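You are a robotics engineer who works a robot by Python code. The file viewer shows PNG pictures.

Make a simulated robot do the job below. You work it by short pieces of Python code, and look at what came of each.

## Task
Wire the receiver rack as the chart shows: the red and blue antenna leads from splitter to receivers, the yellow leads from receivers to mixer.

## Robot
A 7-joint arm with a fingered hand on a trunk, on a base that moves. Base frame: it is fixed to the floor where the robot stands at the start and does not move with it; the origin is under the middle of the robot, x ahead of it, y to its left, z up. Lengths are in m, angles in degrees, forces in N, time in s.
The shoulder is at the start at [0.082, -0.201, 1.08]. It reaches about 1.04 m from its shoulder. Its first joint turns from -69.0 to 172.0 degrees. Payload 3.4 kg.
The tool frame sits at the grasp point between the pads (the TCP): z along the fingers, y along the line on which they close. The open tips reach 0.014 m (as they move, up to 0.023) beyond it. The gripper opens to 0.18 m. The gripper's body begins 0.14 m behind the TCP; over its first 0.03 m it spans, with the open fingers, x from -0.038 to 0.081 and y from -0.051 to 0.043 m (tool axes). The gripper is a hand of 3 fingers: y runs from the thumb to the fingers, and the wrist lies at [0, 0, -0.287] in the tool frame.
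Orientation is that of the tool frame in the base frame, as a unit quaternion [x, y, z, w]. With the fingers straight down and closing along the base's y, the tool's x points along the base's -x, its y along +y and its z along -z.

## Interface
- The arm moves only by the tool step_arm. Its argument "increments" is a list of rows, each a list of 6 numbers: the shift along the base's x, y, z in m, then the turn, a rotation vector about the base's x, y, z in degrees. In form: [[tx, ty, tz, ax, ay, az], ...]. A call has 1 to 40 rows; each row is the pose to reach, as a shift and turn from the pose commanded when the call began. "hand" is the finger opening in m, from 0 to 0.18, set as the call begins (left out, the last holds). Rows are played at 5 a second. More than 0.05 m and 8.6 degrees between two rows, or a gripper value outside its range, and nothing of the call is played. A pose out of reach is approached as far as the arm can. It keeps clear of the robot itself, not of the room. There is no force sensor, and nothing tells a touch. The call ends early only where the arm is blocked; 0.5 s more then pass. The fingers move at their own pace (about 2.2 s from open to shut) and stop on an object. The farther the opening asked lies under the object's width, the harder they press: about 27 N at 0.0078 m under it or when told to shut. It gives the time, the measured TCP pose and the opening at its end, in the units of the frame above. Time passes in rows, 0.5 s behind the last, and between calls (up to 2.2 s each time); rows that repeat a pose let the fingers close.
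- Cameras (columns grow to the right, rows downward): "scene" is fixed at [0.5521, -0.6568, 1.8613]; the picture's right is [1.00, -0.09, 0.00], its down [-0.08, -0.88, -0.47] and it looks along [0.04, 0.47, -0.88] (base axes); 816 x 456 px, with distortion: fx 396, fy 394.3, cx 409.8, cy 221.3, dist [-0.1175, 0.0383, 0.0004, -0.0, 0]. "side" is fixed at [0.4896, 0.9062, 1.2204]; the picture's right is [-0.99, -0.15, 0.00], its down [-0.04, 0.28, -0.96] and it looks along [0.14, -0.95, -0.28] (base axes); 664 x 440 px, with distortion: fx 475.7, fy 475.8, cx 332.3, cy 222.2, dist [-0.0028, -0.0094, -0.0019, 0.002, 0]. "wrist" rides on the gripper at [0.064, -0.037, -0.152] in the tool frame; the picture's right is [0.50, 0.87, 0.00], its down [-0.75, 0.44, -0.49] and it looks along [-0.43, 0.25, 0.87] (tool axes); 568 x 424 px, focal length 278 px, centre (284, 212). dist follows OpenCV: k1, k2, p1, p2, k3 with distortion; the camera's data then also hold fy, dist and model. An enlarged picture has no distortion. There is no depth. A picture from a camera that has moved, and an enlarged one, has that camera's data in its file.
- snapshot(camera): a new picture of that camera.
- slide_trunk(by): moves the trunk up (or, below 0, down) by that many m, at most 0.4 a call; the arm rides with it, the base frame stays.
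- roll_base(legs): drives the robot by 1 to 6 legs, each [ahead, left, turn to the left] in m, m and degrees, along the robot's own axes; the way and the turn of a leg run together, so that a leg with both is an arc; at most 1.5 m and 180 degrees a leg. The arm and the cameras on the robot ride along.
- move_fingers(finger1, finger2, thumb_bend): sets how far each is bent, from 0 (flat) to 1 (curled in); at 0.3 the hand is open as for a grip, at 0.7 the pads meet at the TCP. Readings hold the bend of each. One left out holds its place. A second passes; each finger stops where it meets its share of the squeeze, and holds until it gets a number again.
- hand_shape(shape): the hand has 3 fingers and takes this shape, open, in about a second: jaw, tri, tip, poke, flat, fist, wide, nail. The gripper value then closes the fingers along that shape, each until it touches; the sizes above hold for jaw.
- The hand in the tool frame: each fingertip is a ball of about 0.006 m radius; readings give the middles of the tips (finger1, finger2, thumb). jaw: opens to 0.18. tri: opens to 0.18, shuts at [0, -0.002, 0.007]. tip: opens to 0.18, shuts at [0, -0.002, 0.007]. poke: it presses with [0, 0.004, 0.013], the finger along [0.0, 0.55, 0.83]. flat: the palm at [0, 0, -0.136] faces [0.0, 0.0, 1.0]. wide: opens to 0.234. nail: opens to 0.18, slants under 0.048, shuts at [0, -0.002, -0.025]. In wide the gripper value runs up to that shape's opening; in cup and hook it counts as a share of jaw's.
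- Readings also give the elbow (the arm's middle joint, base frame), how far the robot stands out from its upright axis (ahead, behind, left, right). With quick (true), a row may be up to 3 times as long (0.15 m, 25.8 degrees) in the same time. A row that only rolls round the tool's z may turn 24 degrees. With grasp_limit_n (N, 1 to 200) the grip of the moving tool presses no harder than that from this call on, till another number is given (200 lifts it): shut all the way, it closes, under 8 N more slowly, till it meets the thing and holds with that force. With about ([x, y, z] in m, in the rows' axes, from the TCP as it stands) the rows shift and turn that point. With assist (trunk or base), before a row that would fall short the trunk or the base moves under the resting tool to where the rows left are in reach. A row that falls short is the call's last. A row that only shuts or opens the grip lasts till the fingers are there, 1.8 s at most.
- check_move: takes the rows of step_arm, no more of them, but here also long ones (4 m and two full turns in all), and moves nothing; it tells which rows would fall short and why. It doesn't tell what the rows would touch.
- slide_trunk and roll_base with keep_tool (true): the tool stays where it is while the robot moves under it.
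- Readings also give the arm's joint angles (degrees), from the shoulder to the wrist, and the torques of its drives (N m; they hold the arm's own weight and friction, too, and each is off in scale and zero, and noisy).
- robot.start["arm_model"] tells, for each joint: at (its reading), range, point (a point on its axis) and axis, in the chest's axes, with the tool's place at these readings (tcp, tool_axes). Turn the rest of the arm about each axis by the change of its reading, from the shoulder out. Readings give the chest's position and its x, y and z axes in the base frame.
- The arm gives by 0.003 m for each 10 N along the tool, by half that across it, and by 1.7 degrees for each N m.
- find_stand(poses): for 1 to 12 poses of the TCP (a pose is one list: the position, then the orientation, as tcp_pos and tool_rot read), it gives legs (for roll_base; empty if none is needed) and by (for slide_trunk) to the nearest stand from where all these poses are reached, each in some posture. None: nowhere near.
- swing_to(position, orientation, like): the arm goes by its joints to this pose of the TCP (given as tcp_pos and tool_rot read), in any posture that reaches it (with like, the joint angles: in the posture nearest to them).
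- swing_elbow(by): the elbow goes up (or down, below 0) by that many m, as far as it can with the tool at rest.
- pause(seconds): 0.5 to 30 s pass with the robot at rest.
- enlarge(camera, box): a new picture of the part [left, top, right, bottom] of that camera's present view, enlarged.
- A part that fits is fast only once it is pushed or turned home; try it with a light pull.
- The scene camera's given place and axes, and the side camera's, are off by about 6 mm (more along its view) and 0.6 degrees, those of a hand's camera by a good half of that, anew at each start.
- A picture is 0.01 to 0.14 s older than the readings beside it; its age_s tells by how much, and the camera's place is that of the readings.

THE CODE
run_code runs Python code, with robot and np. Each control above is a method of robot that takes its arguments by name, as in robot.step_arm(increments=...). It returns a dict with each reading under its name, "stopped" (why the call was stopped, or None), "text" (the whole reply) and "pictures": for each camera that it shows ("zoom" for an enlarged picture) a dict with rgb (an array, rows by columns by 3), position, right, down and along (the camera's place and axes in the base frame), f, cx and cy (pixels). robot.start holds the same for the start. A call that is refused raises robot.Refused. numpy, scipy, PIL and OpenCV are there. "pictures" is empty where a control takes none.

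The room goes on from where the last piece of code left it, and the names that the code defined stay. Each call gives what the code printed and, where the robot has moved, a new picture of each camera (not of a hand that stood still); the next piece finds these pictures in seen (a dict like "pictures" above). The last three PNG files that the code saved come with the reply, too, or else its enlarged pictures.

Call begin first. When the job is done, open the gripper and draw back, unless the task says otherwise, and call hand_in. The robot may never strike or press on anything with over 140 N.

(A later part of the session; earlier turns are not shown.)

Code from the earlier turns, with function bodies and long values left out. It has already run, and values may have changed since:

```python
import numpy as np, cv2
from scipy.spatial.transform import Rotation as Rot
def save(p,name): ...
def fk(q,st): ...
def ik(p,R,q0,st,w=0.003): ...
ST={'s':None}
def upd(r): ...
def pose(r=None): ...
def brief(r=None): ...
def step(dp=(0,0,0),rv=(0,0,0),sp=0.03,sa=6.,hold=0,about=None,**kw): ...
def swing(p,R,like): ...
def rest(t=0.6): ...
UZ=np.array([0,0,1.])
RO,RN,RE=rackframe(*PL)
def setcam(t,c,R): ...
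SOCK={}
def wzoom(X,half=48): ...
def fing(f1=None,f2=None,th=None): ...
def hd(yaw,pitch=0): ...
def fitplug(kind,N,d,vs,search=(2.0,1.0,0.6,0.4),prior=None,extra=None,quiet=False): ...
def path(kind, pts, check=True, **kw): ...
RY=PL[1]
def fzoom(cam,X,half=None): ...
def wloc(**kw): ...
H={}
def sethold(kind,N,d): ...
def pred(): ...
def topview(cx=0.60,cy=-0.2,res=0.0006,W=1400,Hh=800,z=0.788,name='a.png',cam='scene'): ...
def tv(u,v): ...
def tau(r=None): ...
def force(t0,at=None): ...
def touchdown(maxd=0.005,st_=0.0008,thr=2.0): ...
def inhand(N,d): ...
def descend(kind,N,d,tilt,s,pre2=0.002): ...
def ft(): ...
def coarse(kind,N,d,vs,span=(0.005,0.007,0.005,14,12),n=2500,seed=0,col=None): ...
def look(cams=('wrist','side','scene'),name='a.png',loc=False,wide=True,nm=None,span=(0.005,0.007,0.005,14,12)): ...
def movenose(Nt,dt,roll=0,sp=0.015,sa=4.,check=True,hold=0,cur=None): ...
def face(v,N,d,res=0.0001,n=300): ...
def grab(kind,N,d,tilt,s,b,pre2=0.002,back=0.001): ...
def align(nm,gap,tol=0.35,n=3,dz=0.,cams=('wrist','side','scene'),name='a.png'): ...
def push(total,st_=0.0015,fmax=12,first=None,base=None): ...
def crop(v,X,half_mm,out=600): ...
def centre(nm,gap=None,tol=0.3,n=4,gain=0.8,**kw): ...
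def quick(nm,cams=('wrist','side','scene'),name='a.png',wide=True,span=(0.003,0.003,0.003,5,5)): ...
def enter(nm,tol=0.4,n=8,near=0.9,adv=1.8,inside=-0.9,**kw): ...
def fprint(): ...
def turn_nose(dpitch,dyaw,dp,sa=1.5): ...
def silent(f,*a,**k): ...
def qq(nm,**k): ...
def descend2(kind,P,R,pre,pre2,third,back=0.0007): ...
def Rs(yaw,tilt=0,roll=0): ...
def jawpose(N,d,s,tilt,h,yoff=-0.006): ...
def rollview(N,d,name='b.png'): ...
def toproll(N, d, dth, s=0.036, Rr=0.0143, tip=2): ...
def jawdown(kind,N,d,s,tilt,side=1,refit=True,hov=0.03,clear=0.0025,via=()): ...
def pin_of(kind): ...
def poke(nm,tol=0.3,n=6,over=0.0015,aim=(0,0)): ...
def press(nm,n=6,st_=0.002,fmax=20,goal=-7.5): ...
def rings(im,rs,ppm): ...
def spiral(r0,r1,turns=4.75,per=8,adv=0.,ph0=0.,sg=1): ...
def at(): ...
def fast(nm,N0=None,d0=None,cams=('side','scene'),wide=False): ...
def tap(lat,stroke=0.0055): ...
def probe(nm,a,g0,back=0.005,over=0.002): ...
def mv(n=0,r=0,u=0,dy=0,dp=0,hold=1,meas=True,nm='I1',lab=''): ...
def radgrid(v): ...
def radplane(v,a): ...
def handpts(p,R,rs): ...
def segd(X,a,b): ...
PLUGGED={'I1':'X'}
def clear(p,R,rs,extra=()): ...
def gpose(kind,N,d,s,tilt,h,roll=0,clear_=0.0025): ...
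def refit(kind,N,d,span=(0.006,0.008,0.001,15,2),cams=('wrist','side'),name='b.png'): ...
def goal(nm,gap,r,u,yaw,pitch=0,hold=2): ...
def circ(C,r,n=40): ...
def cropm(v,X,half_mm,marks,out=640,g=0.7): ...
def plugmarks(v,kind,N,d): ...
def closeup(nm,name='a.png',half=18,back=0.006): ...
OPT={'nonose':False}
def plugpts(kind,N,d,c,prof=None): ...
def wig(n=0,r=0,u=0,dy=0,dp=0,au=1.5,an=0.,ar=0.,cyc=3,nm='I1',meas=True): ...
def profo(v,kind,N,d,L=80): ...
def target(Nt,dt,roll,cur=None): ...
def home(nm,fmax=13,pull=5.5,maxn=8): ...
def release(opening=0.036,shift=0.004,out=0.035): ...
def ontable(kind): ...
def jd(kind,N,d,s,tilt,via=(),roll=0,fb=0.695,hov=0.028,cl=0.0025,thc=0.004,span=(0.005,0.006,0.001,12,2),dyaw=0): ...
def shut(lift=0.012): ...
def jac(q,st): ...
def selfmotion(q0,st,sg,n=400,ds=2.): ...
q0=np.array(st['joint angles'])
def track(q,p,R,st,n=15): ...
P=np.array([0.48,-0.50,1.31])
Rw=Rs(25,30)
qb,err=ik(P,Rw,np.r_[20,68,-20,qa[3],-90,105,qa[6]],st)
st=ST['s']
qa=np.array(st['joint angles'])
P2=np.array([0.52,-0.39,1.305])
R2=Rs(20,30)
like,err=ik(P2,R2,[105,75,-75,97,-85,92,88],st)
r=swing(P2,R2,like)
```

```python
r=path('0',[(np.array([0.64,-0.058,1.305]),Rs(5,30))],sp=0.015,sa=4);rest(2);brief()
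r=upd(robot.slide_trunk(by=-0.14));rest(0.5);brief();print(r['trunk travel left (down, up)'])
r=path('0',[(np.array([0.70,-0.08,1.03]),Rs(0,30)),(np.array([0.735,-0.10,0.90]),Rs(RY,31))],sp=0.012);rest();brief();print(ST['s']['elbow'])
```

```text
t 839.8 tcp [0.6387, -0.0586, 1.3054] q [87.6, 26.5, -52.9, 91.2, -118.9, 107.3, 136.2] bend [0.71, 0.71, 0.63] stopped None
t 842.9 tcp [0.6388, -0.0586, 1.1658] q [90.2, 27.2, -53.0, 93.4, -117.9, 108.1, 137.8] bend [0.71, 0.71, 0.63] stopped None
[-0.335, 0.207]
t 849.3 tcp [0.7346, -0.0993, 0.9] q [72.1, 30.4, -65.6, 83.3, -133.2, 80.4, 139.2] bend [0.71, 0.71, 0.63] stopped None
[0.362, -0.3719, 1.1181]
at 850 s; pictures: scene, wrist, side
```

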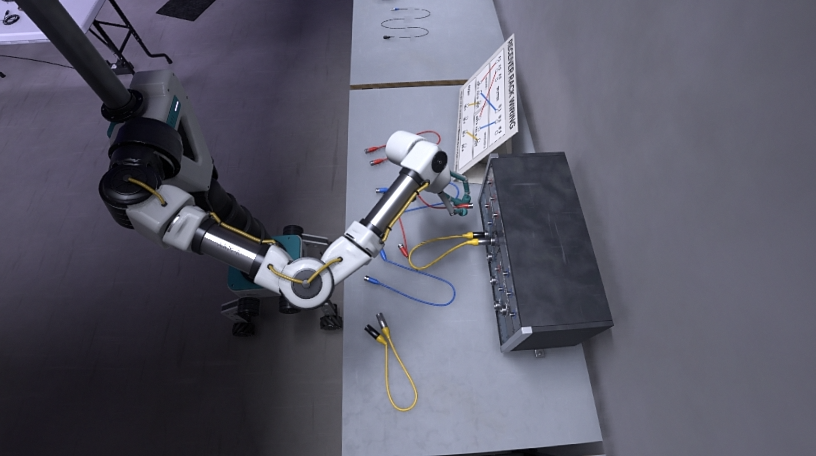

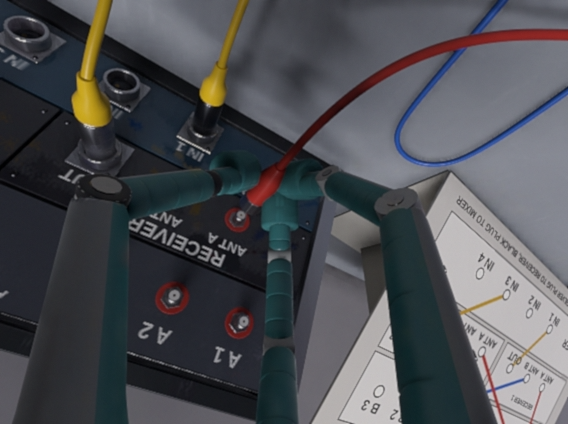

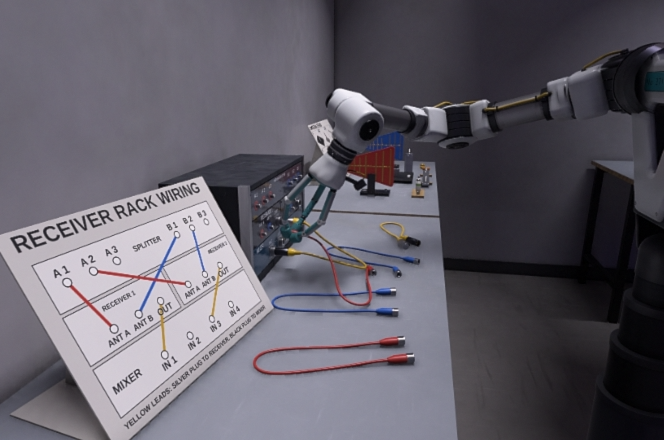

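```python
nm='R1A';OPT['nonose']=False
N,d=pred();sethold('F',N+d*0.003,d)
e=qq(nm,span=(0.006,0.004,0.004,8,8));print(H['log'])
e=goal(nm,9,0,0,0)
S=SOCK[nm];mk=[(circ(S+RN*0.0006,0.00465,24),(255,0,255))]
N,d=H['last']
save(np.hstack([cropm(v,S-RN*0.008,20,mk+plugmarks(v,'F',N,d)) for v in H['vs']]),'b.png')
```

```text
{'right': 1.96, 'up': 10.1, 'gap': 35.69, 'yaw': -1.7, 'pitch': 8.9} [27, 2, 29] inl 54 | s  [28.9
locate n 9 corr [ 0.68  0.56 -0.08 -0.04 -0.03  0.08] med res mm 0.013
fit N [ 0.7634 -0.1109  0.8993] yaw,pitch [-4.1  8.9] sd [0.06 0.07 0.09 0.17 0.21] n [27, 2, 29] inl 54
  tips (s,left,up) f1 [28.9, 11.1, -1.9] f2 [22.6, 11.6, 1.0] th [26.8, -10.3, 0.3] rel tilt 22.2 t 852.7
R1A {'right': 1.96, 'up': 10.1, 'gap': 35.69, 'yaw': -1.7, 'pitch': 8.9}

goal (9, 0, 0, 0)    {'right': 0.21, 'up': -0.32, 'gap': 8.05, 'yaw': 0.4, 'pitch': -3.2} [29, 0, 28] inl 51 | s  [28.3
at 860 s; pictures: scene, wrist, side, a.png, b.png
```

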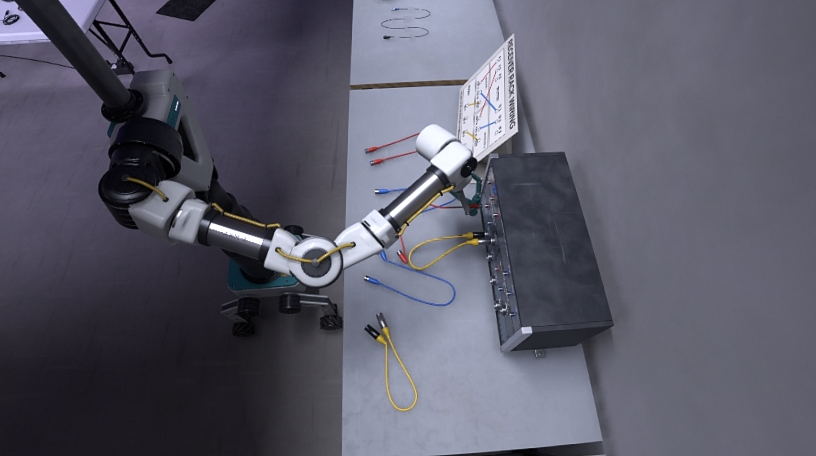

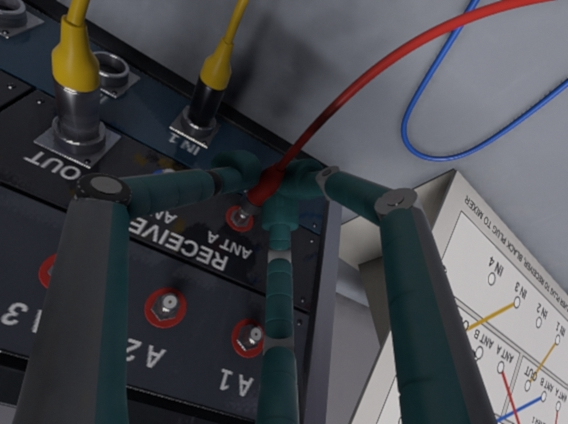

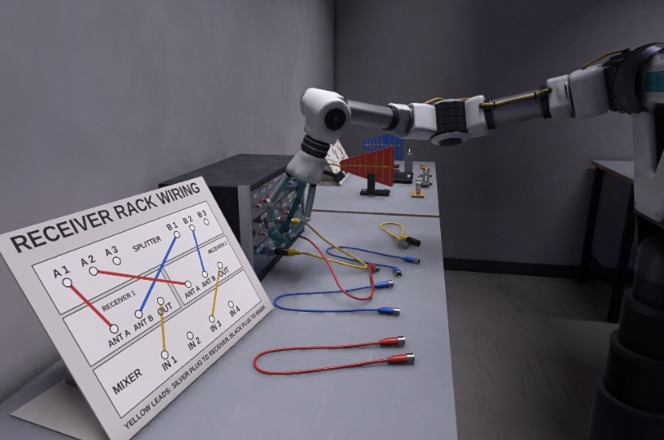

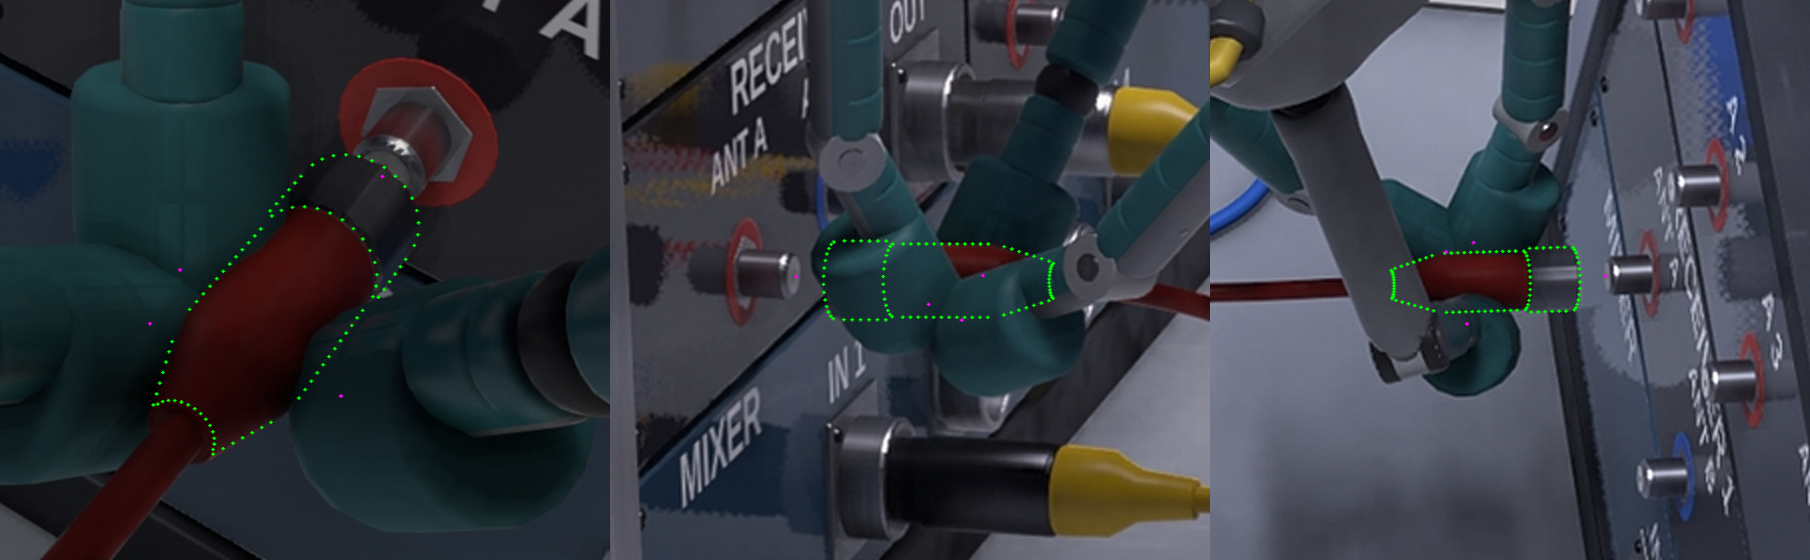

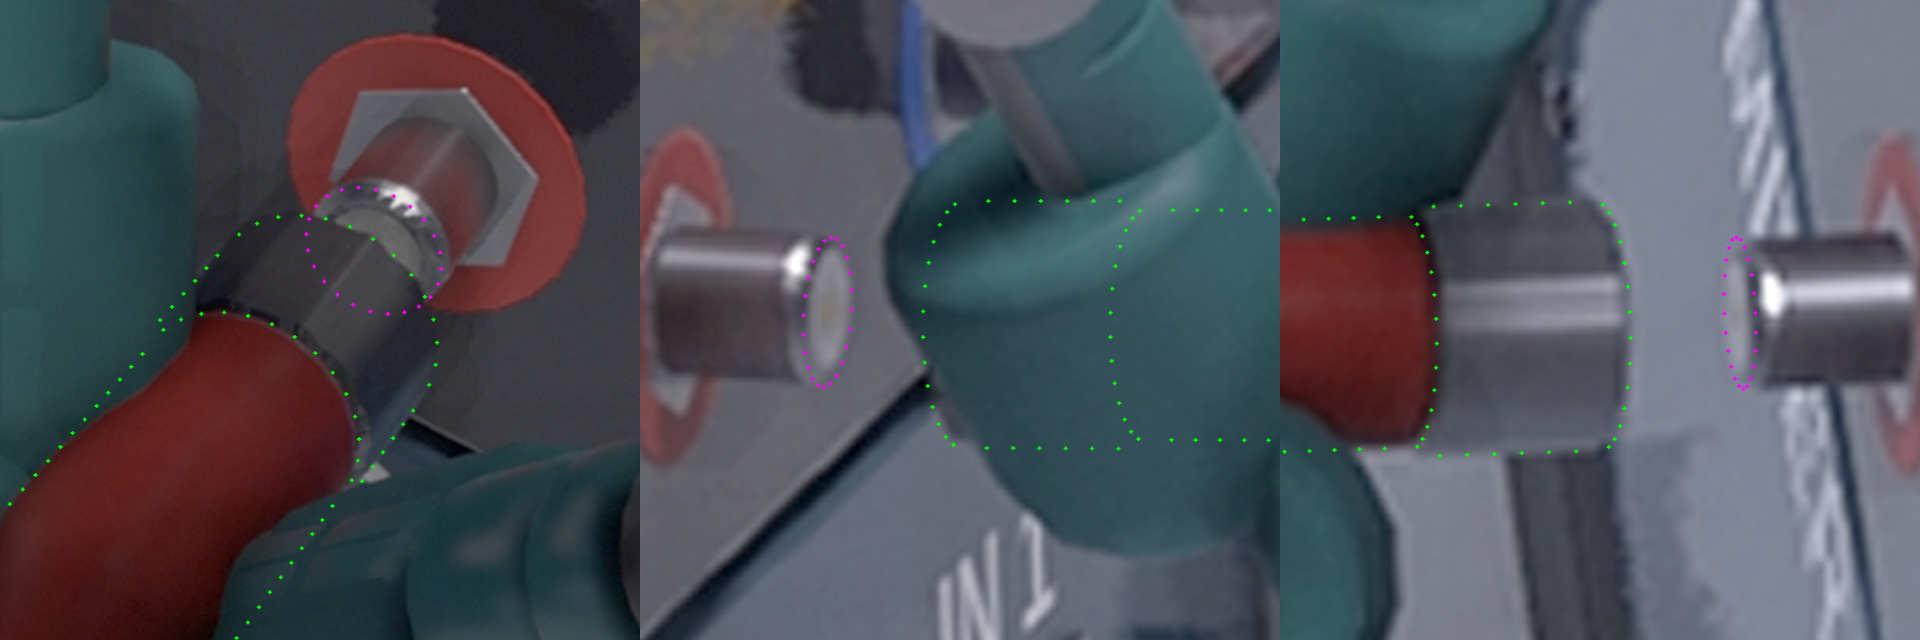

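```python
e=goal(nm,3,0,0.2,0,pitch=0)
step(RN*0.001+(RE*(-e['right'])+UZ*(0.2-e['up']))*1e-3,hold=0);H['t0']=tau();N,d=H['last'];H['last']=(N+RN*0.001,d)
e=mv(n=e['gap']+1.5,nm=nm)
print(clear(*pose(),(0.003,0.005,0.02)))
closeup(nm,'b.png',half=20,back=0.004)
```

```text
goal (3, 0, 0.2, 0)    {'right': 0.08, 'up': -0.02, 'gap': 3.25, 'yaw': 0.5, 'pitch': -0.7} [26, 0, 29] inl 50 | s  [28.8
 (np.float64(4.75), 0, 0, 0, 0) [3.1 1.  0.6]    {'right': 0.12, 'up': 0.01, 'gap': -1.9, 'yaw': -0.3, 'pitch': -1.6} [22, 0, 27] inl 51 | s  [27.6
{'A1': 4.1, 'R1A': 9.2, 'rack': 10.4, 'R1B': 26.9}
at 865 s; pictures: scene, wrist, side, a.png, b.png
```

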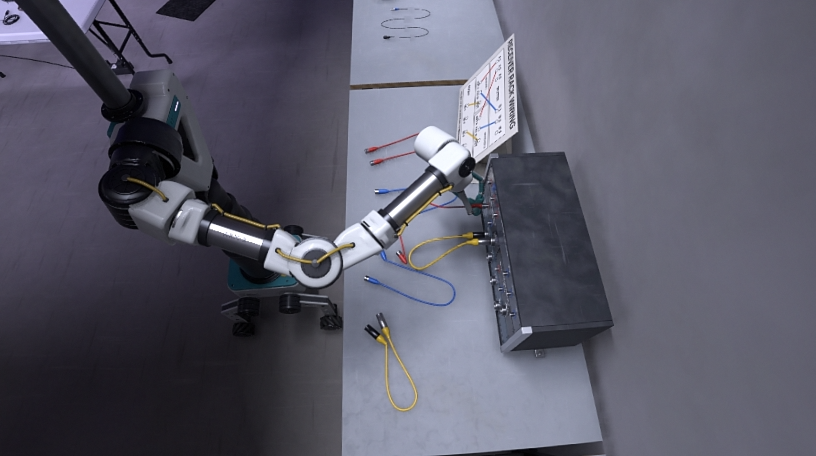

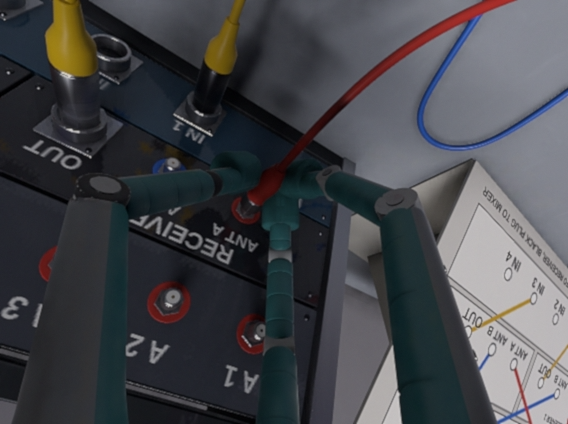

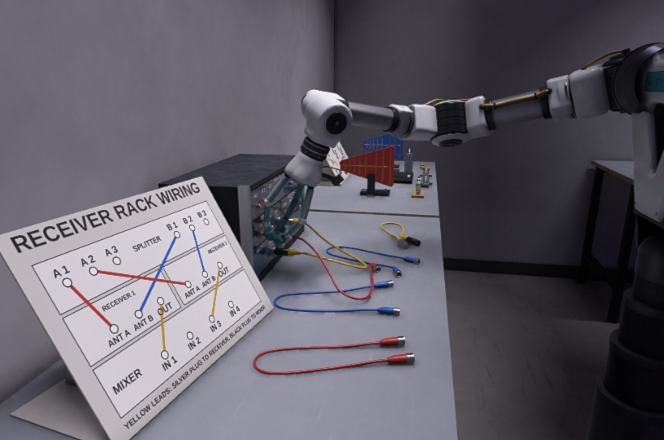

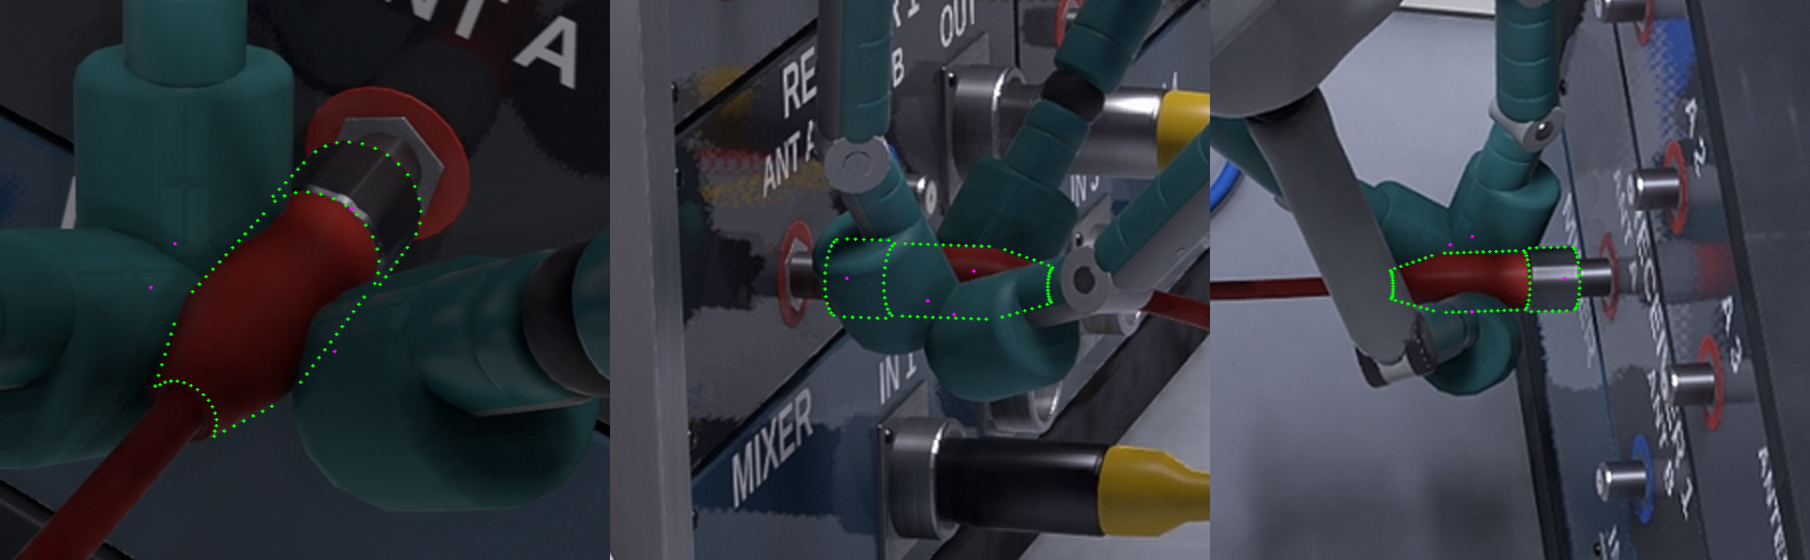

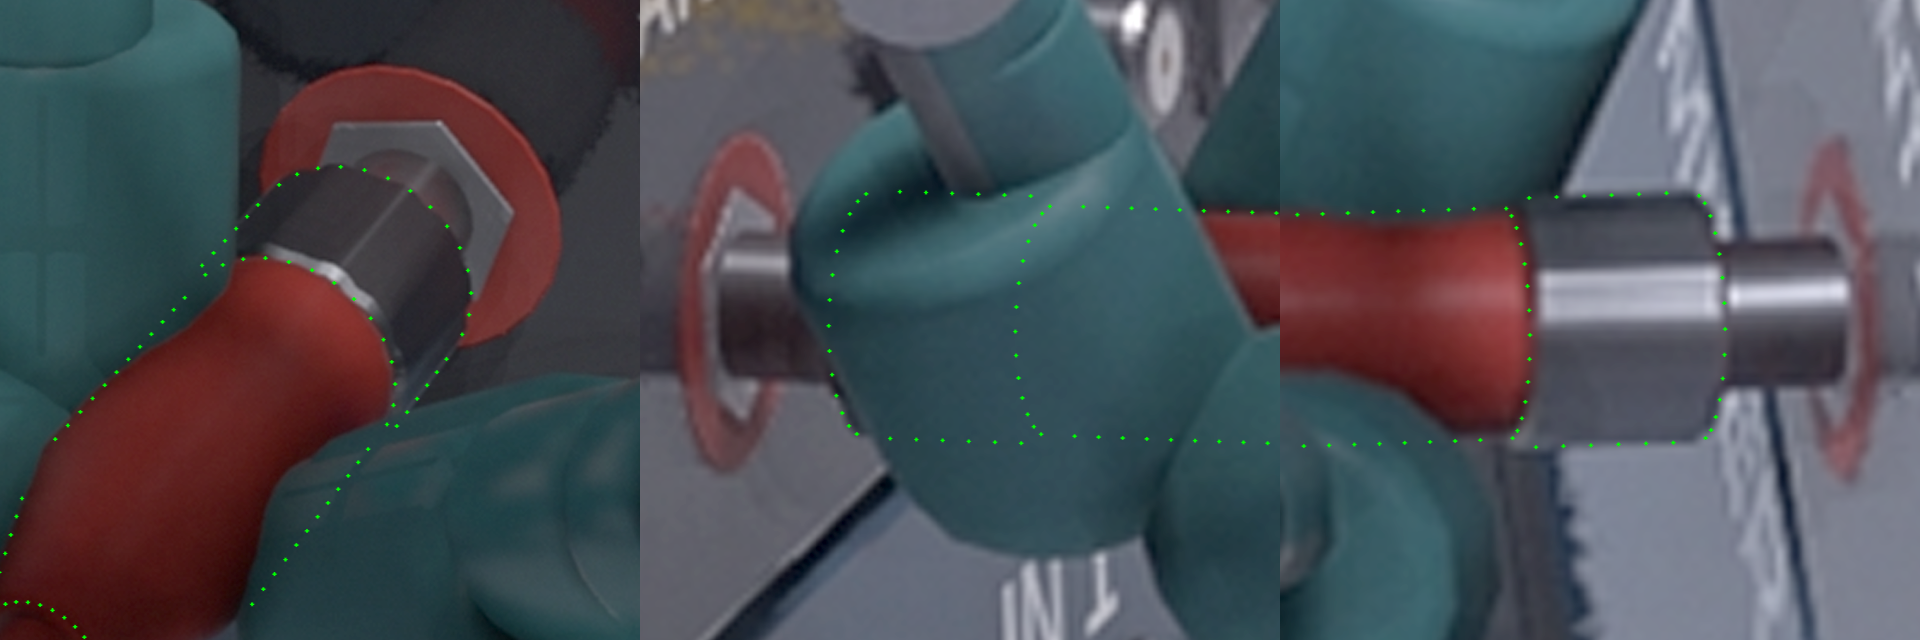

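```python
rs=(0.003,0.005,0.02);N,d=H['last']
for ro in(0,8,14,20):
    print(ro,clear(*target(SOCK[nm]+RN*0.0095,hd(RY),ro,cur=H['last']),rs))
e=mv(n=1.5,nm=nm)
```

```text
0 {'A1': -0.8, 'rack': 3.3, 'R1A': 4.1, 'R1B': 22.1}
8 {'A1': -1.0, 'rack': 3.3, 'R1A': 4.1, 'R1B': 21.2}
14 {'rack': 3.3, 'A1': 3.9, 'R1A': 4.1, 'R1B': 20.4}
20 {'rack': 3.3, 'R1A': 4.1, 'A1': 9.6, 'A2': 17.1}
 (1.5, 0, 0, 0, 0) [4.9 1.5 0.7]    {'right': 0.11, 'up': 0.03, 'gap': -2.46, 'yaw': -0.4, 'pitch': -1.3} [22, 0, 28] inl 50 | s  [27.6
at 867 s; pictures: scene, wrist, side, a.png
```

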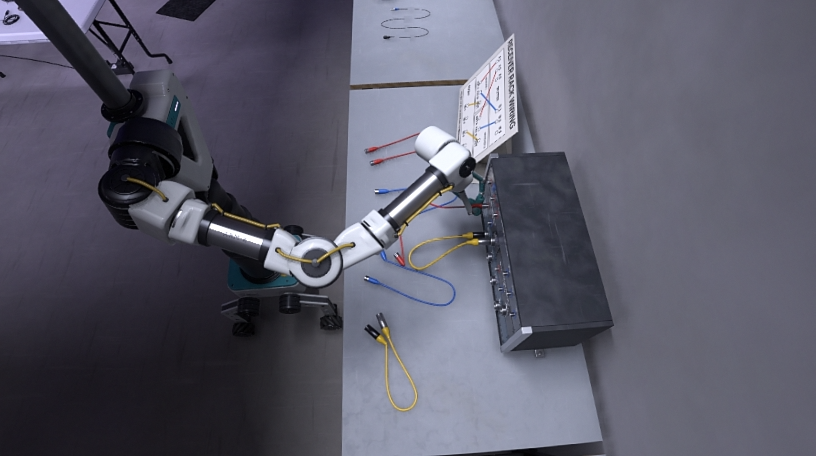

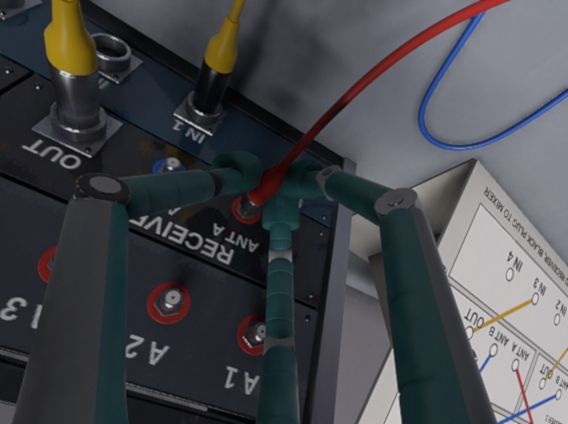

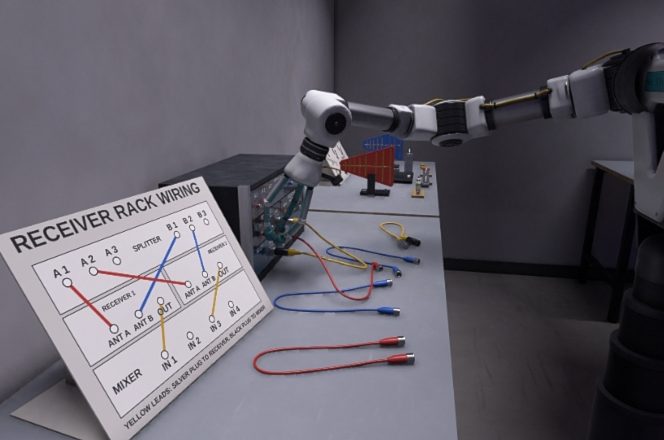

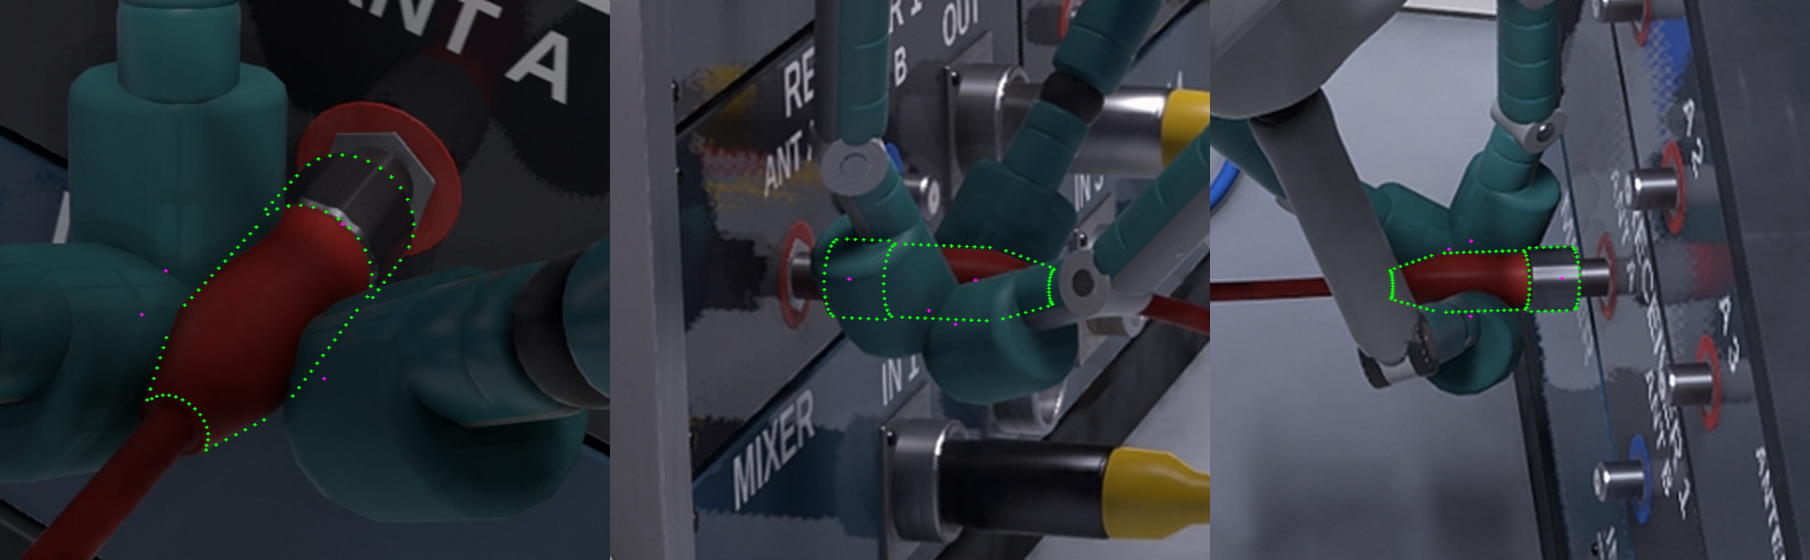

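```python
def rollhand(deg,nm,n=0):
    N,d=H['last'];step(RN*n*1e-3,RN*deg,sp=0.002,sa=2.5,hold=1,about=N-pose()[0]);sethold(H['kind'],N,d);return qq(nm)
mv(n=-2,nm=nm,meas=False)
e=rollhand(17,nm)
step(RN*0.0004);H['t0']=tau()
for i in range(3):
    e=mv(n=2,nm=nm)
    if silent(fprint)[0]>12: break
```

```text
(-2, 0, 0, 0, 0) [-1.  -0.3 -0. ]
    {'right': 0.29, 'up': 0.32, 'gap': -1.59, 'yaw': -0.5, 'pitch': 1.6} [23, 7, 24] inl 51 | s  [28.3
 (2, 0, 0, 0, 0) [2.1 0.8 0.4]    {'right': 0.12, 'up': -0.03, 'gap': -2.66, 'yaw': 0.5, 'pitch': -1.1} [26, 7, 21] inl 56 | s  [27.3
 (2, 0, 0, 0, 0) [2.1 0.7 0.2]    {'right': 0.23, 'up': 0.33, 'gap': -3.72, 'yaw': -1.0, 'pitch': 0.2} [27, 5, 29] inl 58 | s  [28.4
 (2, 0, 0, 0, 0) [ 5.2  1.4 -0.1]    {'right': 0.27, 'up': 0.36, 'gap': -4.77, 'yaw': -0.6, 'pitch': 1.4} [30, 7, 28] inl 59 | s  [28.9
at 875 s; pictures: scene, wrist, side, a.png
```

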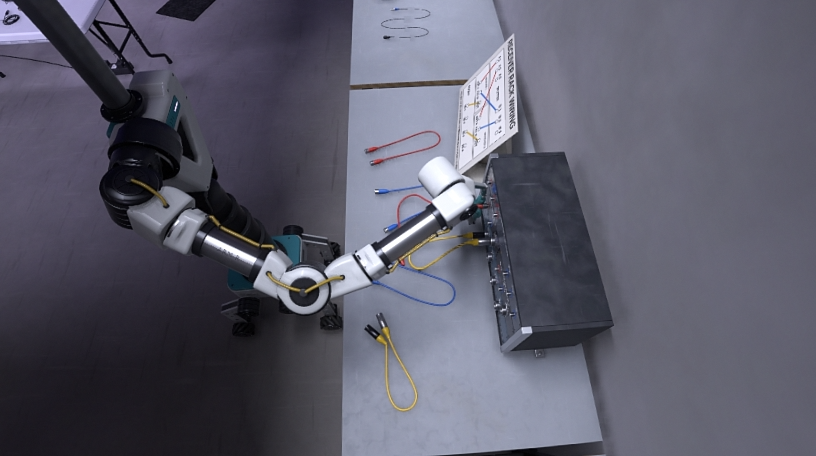

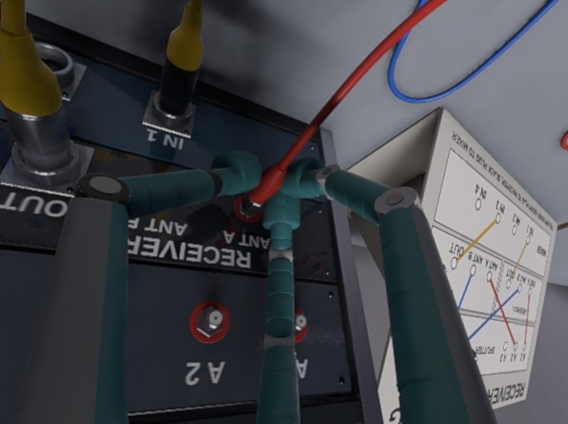

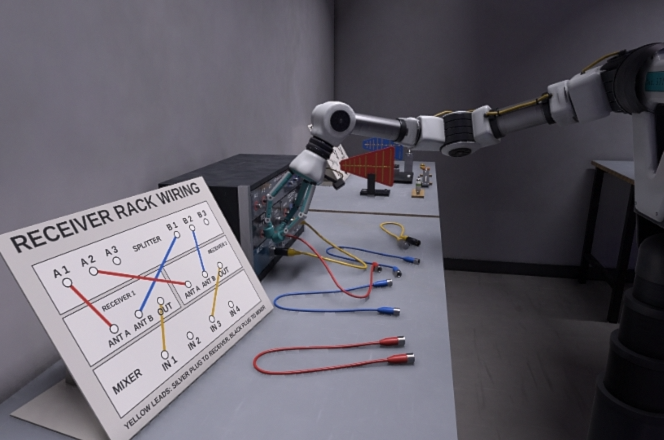

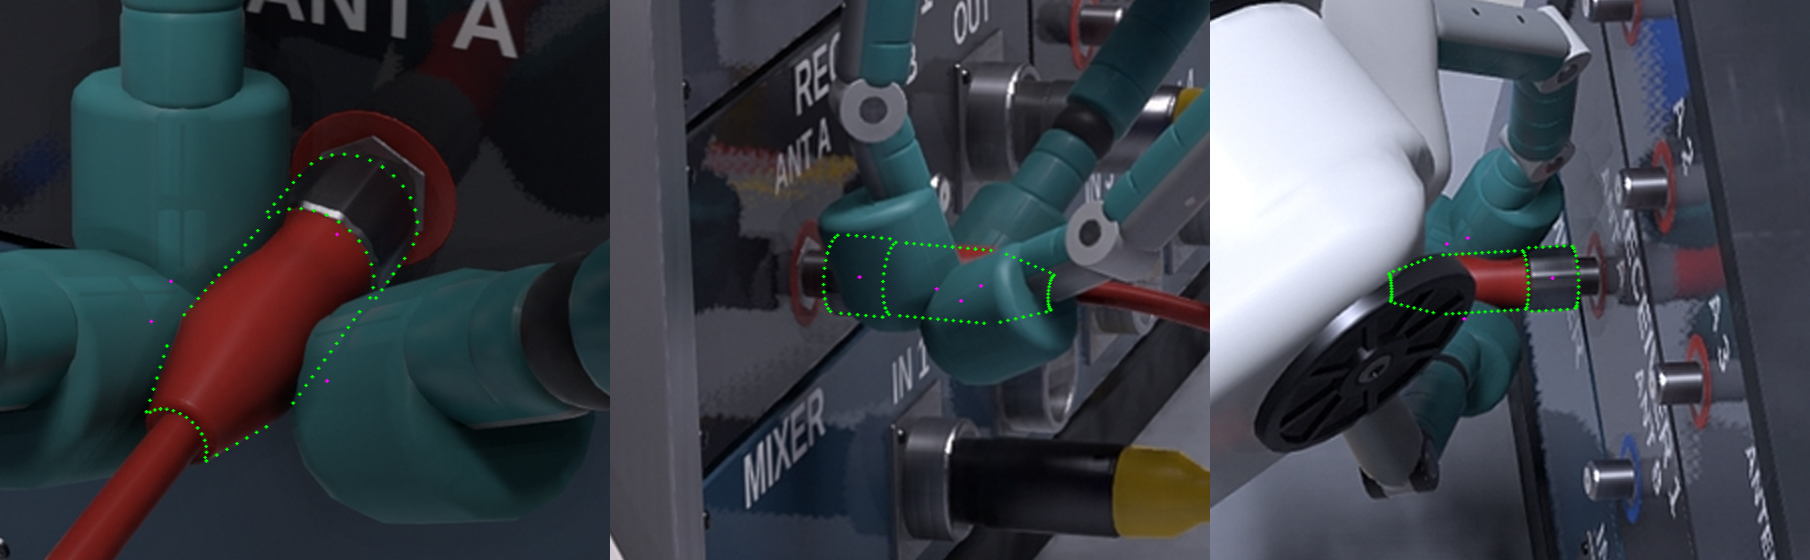

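```python
for i in range(5):
    e=mv(n=2,nm=nm)
    if silent(fprint)[0]>14: break
print(clear(*pose(),rs));closeup(nm,'b.png',half=20,back=-0.002)
```

```text
(2, 0, 0, 0, 0) [8.9 3.  0.6]    {'right': 1.12, 'up': 1.91, 'gap': -5.45, 'yaw': -2.2, 'pitch': 3.8} [21, 4, 28] inl 45 | s  [28.2
 (2, 0, 0, 0, 0) [11.3  3.3  0.2]    {'right': 1.03, 'up': 1.79, 'gap': -6.27, 'yaw': -1.5, 'pitch': 4.1} [21, 3, 28] inl 50 | s  [26.8
 (2, 0, 0, 0, 0) [8.5 2.8 0.4]    {'right': 3.7, 'up': 0.41, 'gap': -10.2, 'yaw': -4.9, 'pitch': 2.2} [14, 6, 24] inl 34 | s  [30.1
 (2, 0, 0, 0, 0) [10.8  2.7  0.1]    {'right': 3.54, 'up': 0.14, 'gap': -10.9, 'yaw': -5.1, 'pitch': 1.6} [15, 7, 25] inl 34 | s  [28.3
 (2, 0, 0, 0, 0) [15.4  3.3  0.7]    {'right': 3.02, 'up': 0.24, 'gap': -11.27, 'yaw': -4.8, 'pitch': 1.9} [17, 4, 21] inl 34 | s  [29.0
{'rack': -0.1, 'R1A': 1.4, 'A1': 5.6, 'R1B': 17.1}
at 881 s; pictures: scene, wrist, side, a.png, b.png
```

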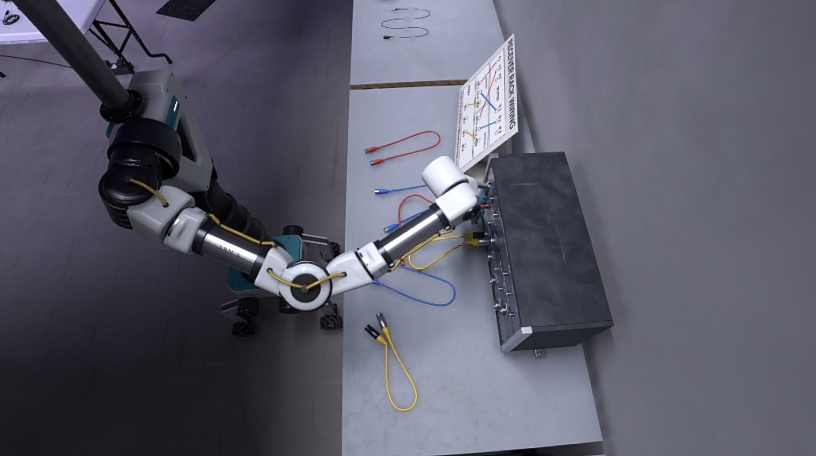

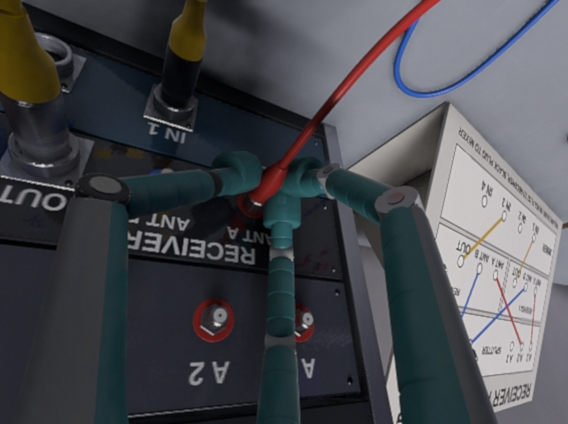

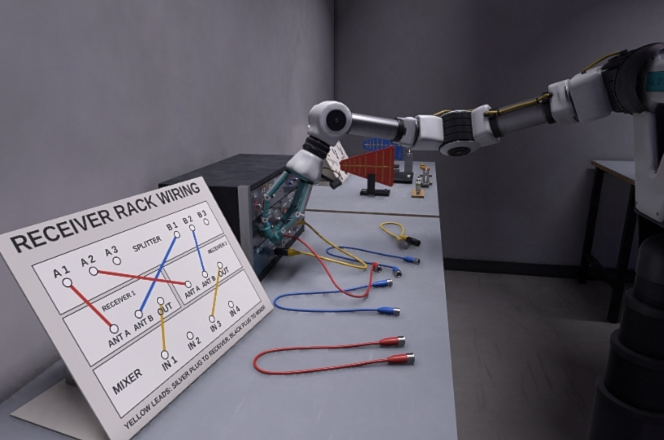

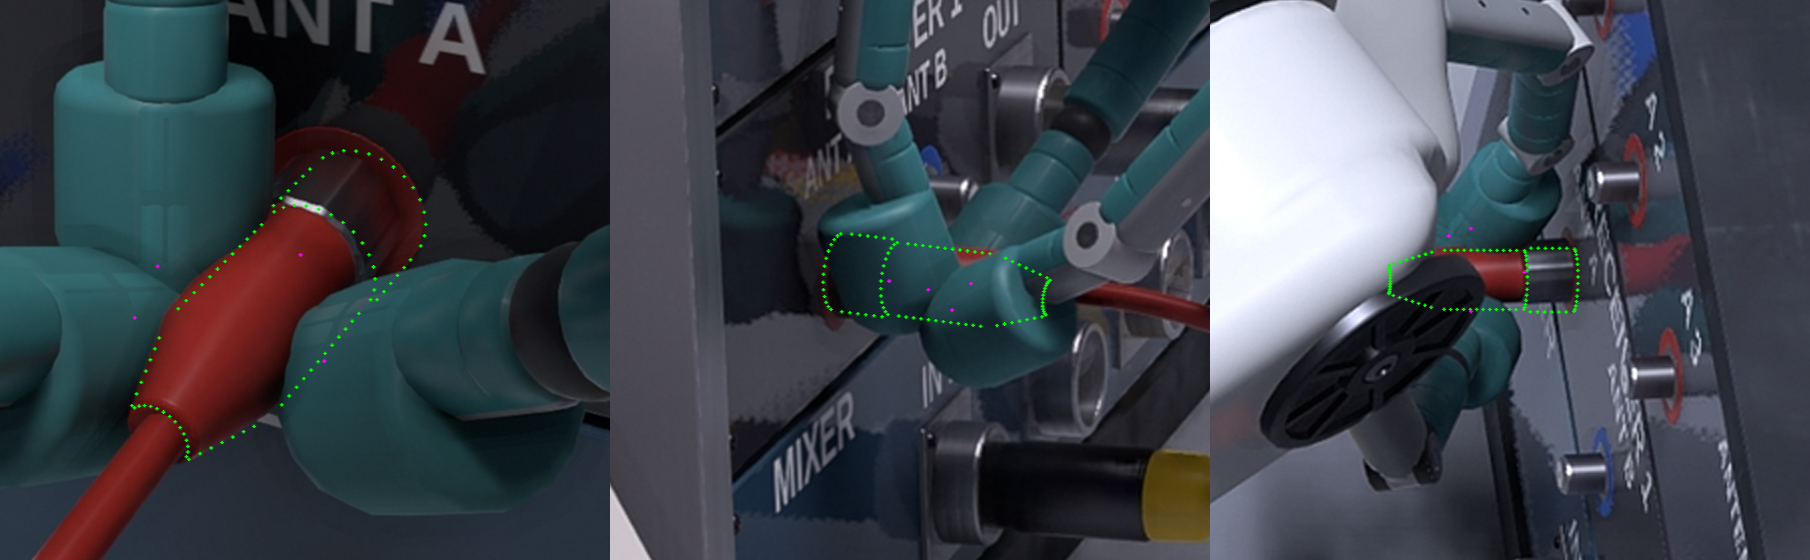

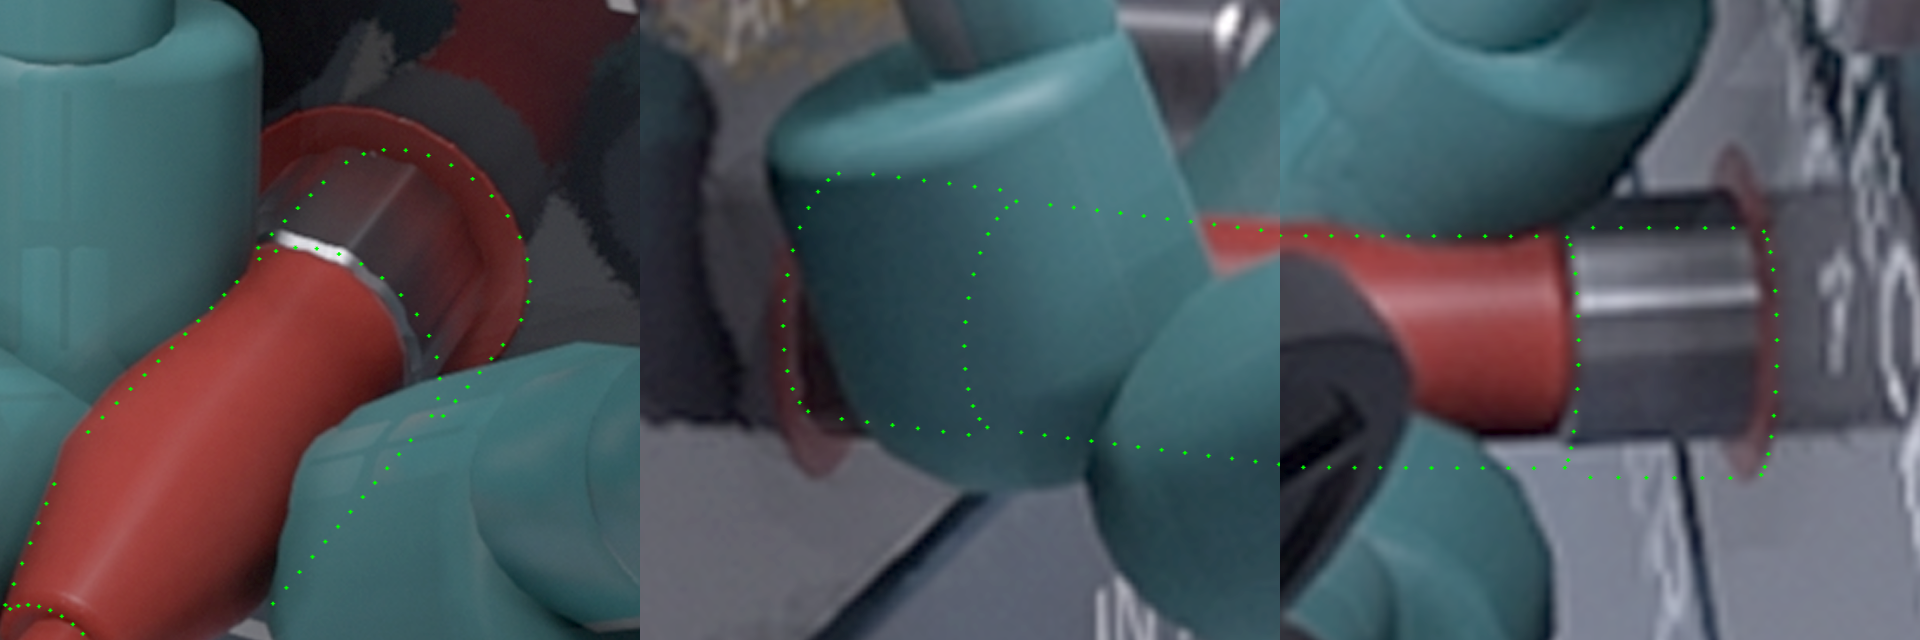

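```python
def depth(nm,cams=('wrist','scene'),g0=None,name=None):
    kind='X' if (nm[0]=='I' or nm[-1]=='O') else 'F';S=SOCK[nm];d=hd(RY);N=S+RN*0.007;ctr=N-d*0.015
    vs=[setcam(wzoom(ctr,64),*wloc(quiet=True)[0]) if c=='wrist' else fzoom(c,ctr) for c in cams]
    N,d=coarse(kind,N,d,vs,(0.006,0.0003,0.0003,0.3,0.3),n=300)
    ex=lambda N,d:np.r_[(N-S)@RE/0.0001,(N-S)[2]/0.0001,(d@RE)/0.002,d[2]/0.002]
    N,d=silent(fitplug,kind,N,d,vs,search=(1,0.6,0.4),extra=ex);H['vs']=vs;H['last']=(N,d);H['kind']=kind
    if name: closeup(nm,name,half=22,back=0.002)
    return round(float((N-S)@RN*1e3),2)
print('pressed',depth(nm))
mv(n=-6,nm=nm,meas=False)
for i in range(5):
    if silent(fprint)[0]<-4.5: break
    mv(n=-1,nm=nm,meas=False)
print('pulled',depth(nm,name='b.png'))
```

```text
pressed 10.06
 (-6, 0, 0, 0, 0) [ 3.2  1.5 -0.4]
 (-1, 0, 0, 0, 0) [ 0.5  0.9 -0.5]
 (-1, 0, 0, 0, 0) [-3.4 -0.2 -0.8]
 (-1, 0, 0, 0, 0) [-4.7 -0.3  1. ]
pulled 10.41
at 885 s; pictures: scene, wrist, side, b.png
```

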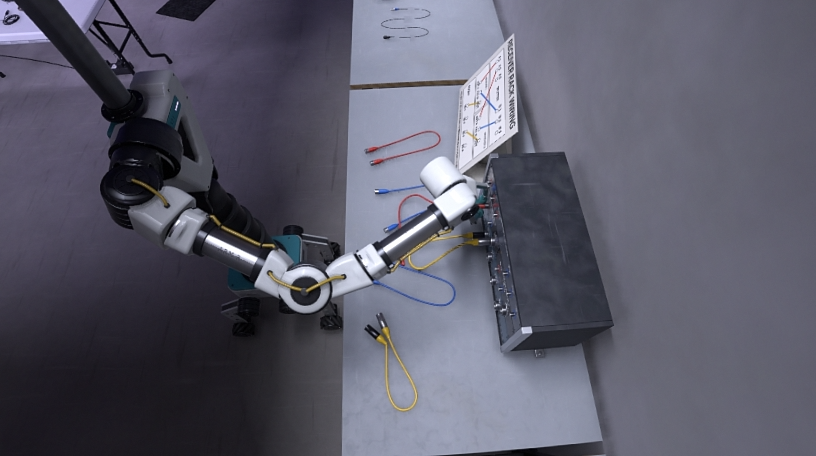

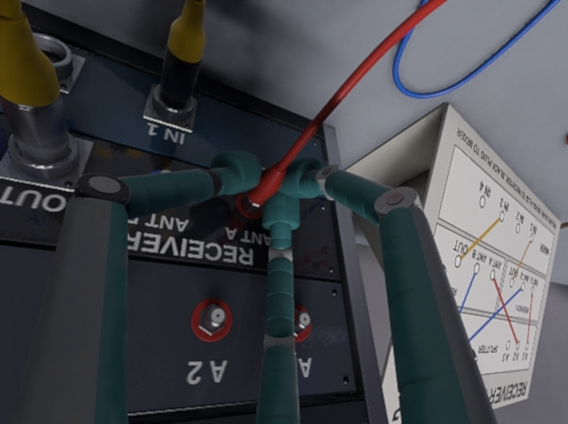

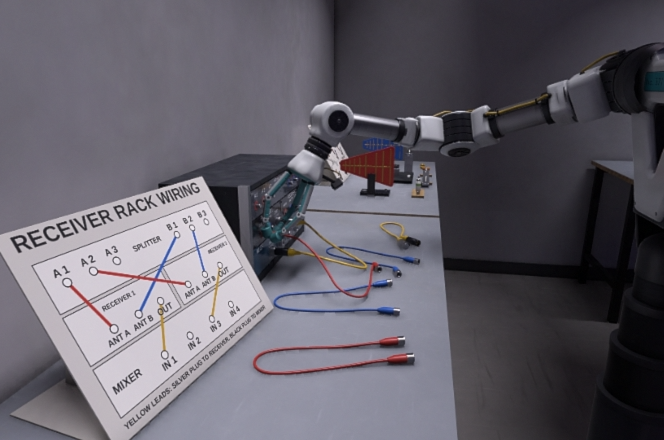

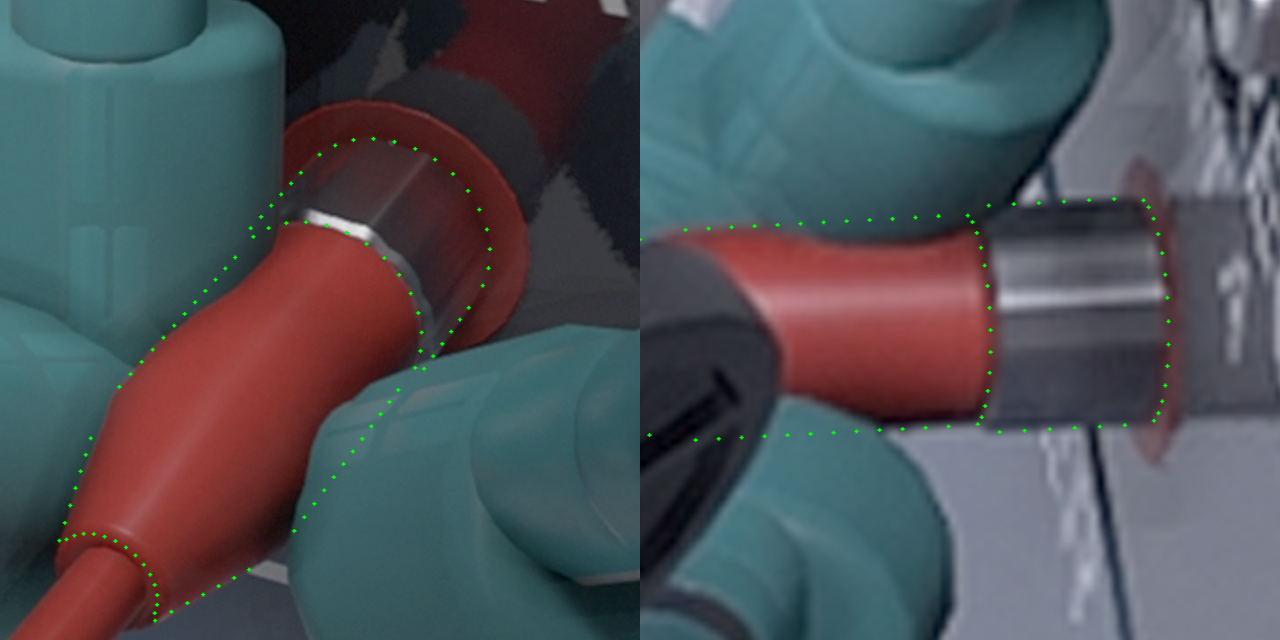

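```python
mv(n=-0.9,nm=nm,meas=False);print('pulled',depth(nm))
F=silent(fprint);mv(n=-F[0]/2.8+0.4,nm=nm,meas=False)
def releaseF(out=0.035):
    fing(th=0.585);ft();p,R=pose()
    step(R[:,1]*0.003-RN*0.002,sp=0.002,hold=1);fprint()
    step(-R[:,2]*out,sp=0.007);fprint()
releaseF();PLUGGED['R1A']='F'
step(-RN*0.06+UZ*0.06,sp=0.015);
r=path('0',[(np.array([0.56,0.02,1.0]),Rs(20,15))],sp=0.025);rest();brief()
print('seated',depth(nm,cams=('side','scene'),name='b.png'))
topview(0.60,-0.2,res=0.0005,W=1400,Hh=900,name='a.png');
```

```text
(-0.9, 0, 0, 0, 0) [-8.9 -1.5 -0.5]
pulled 10.42
 (np.float64(3.561282014762081), 0, 0, 0, 0) [ 0.5  0.7 -0.1]
  t 888.9 [0.75, 0.78, 0.59] [[-5.2, -15.6, 0.9], [22.0, -1.2, -2.5], [-0.3, -33.1, 7.9]] pair 19.5 h [110.2 106.3  96.9]
   F(back,right,up) [ 9.8 -9.8 -4.5] [[-0.0063, -0.0158, -0.0006], [0.0005, -0.032, 0.0071]]
   F(back,right,up) [-3.4 -1.   0.7] [[-0.0404, -0.0289, -0.0247], [-0.0006, -0.0331, 0.0064]]
t 896.7 tcp [0.5592, 0.0196, 1.0008] q [79.9, 23.4, -63.2, 96.4, -111.4, 102.0, 134.9] bend [0.89, 0.85, 0.58] stopped None
seated 7.26
at 897 s; pictures: scene, wrist, side, b.png, a.png
```

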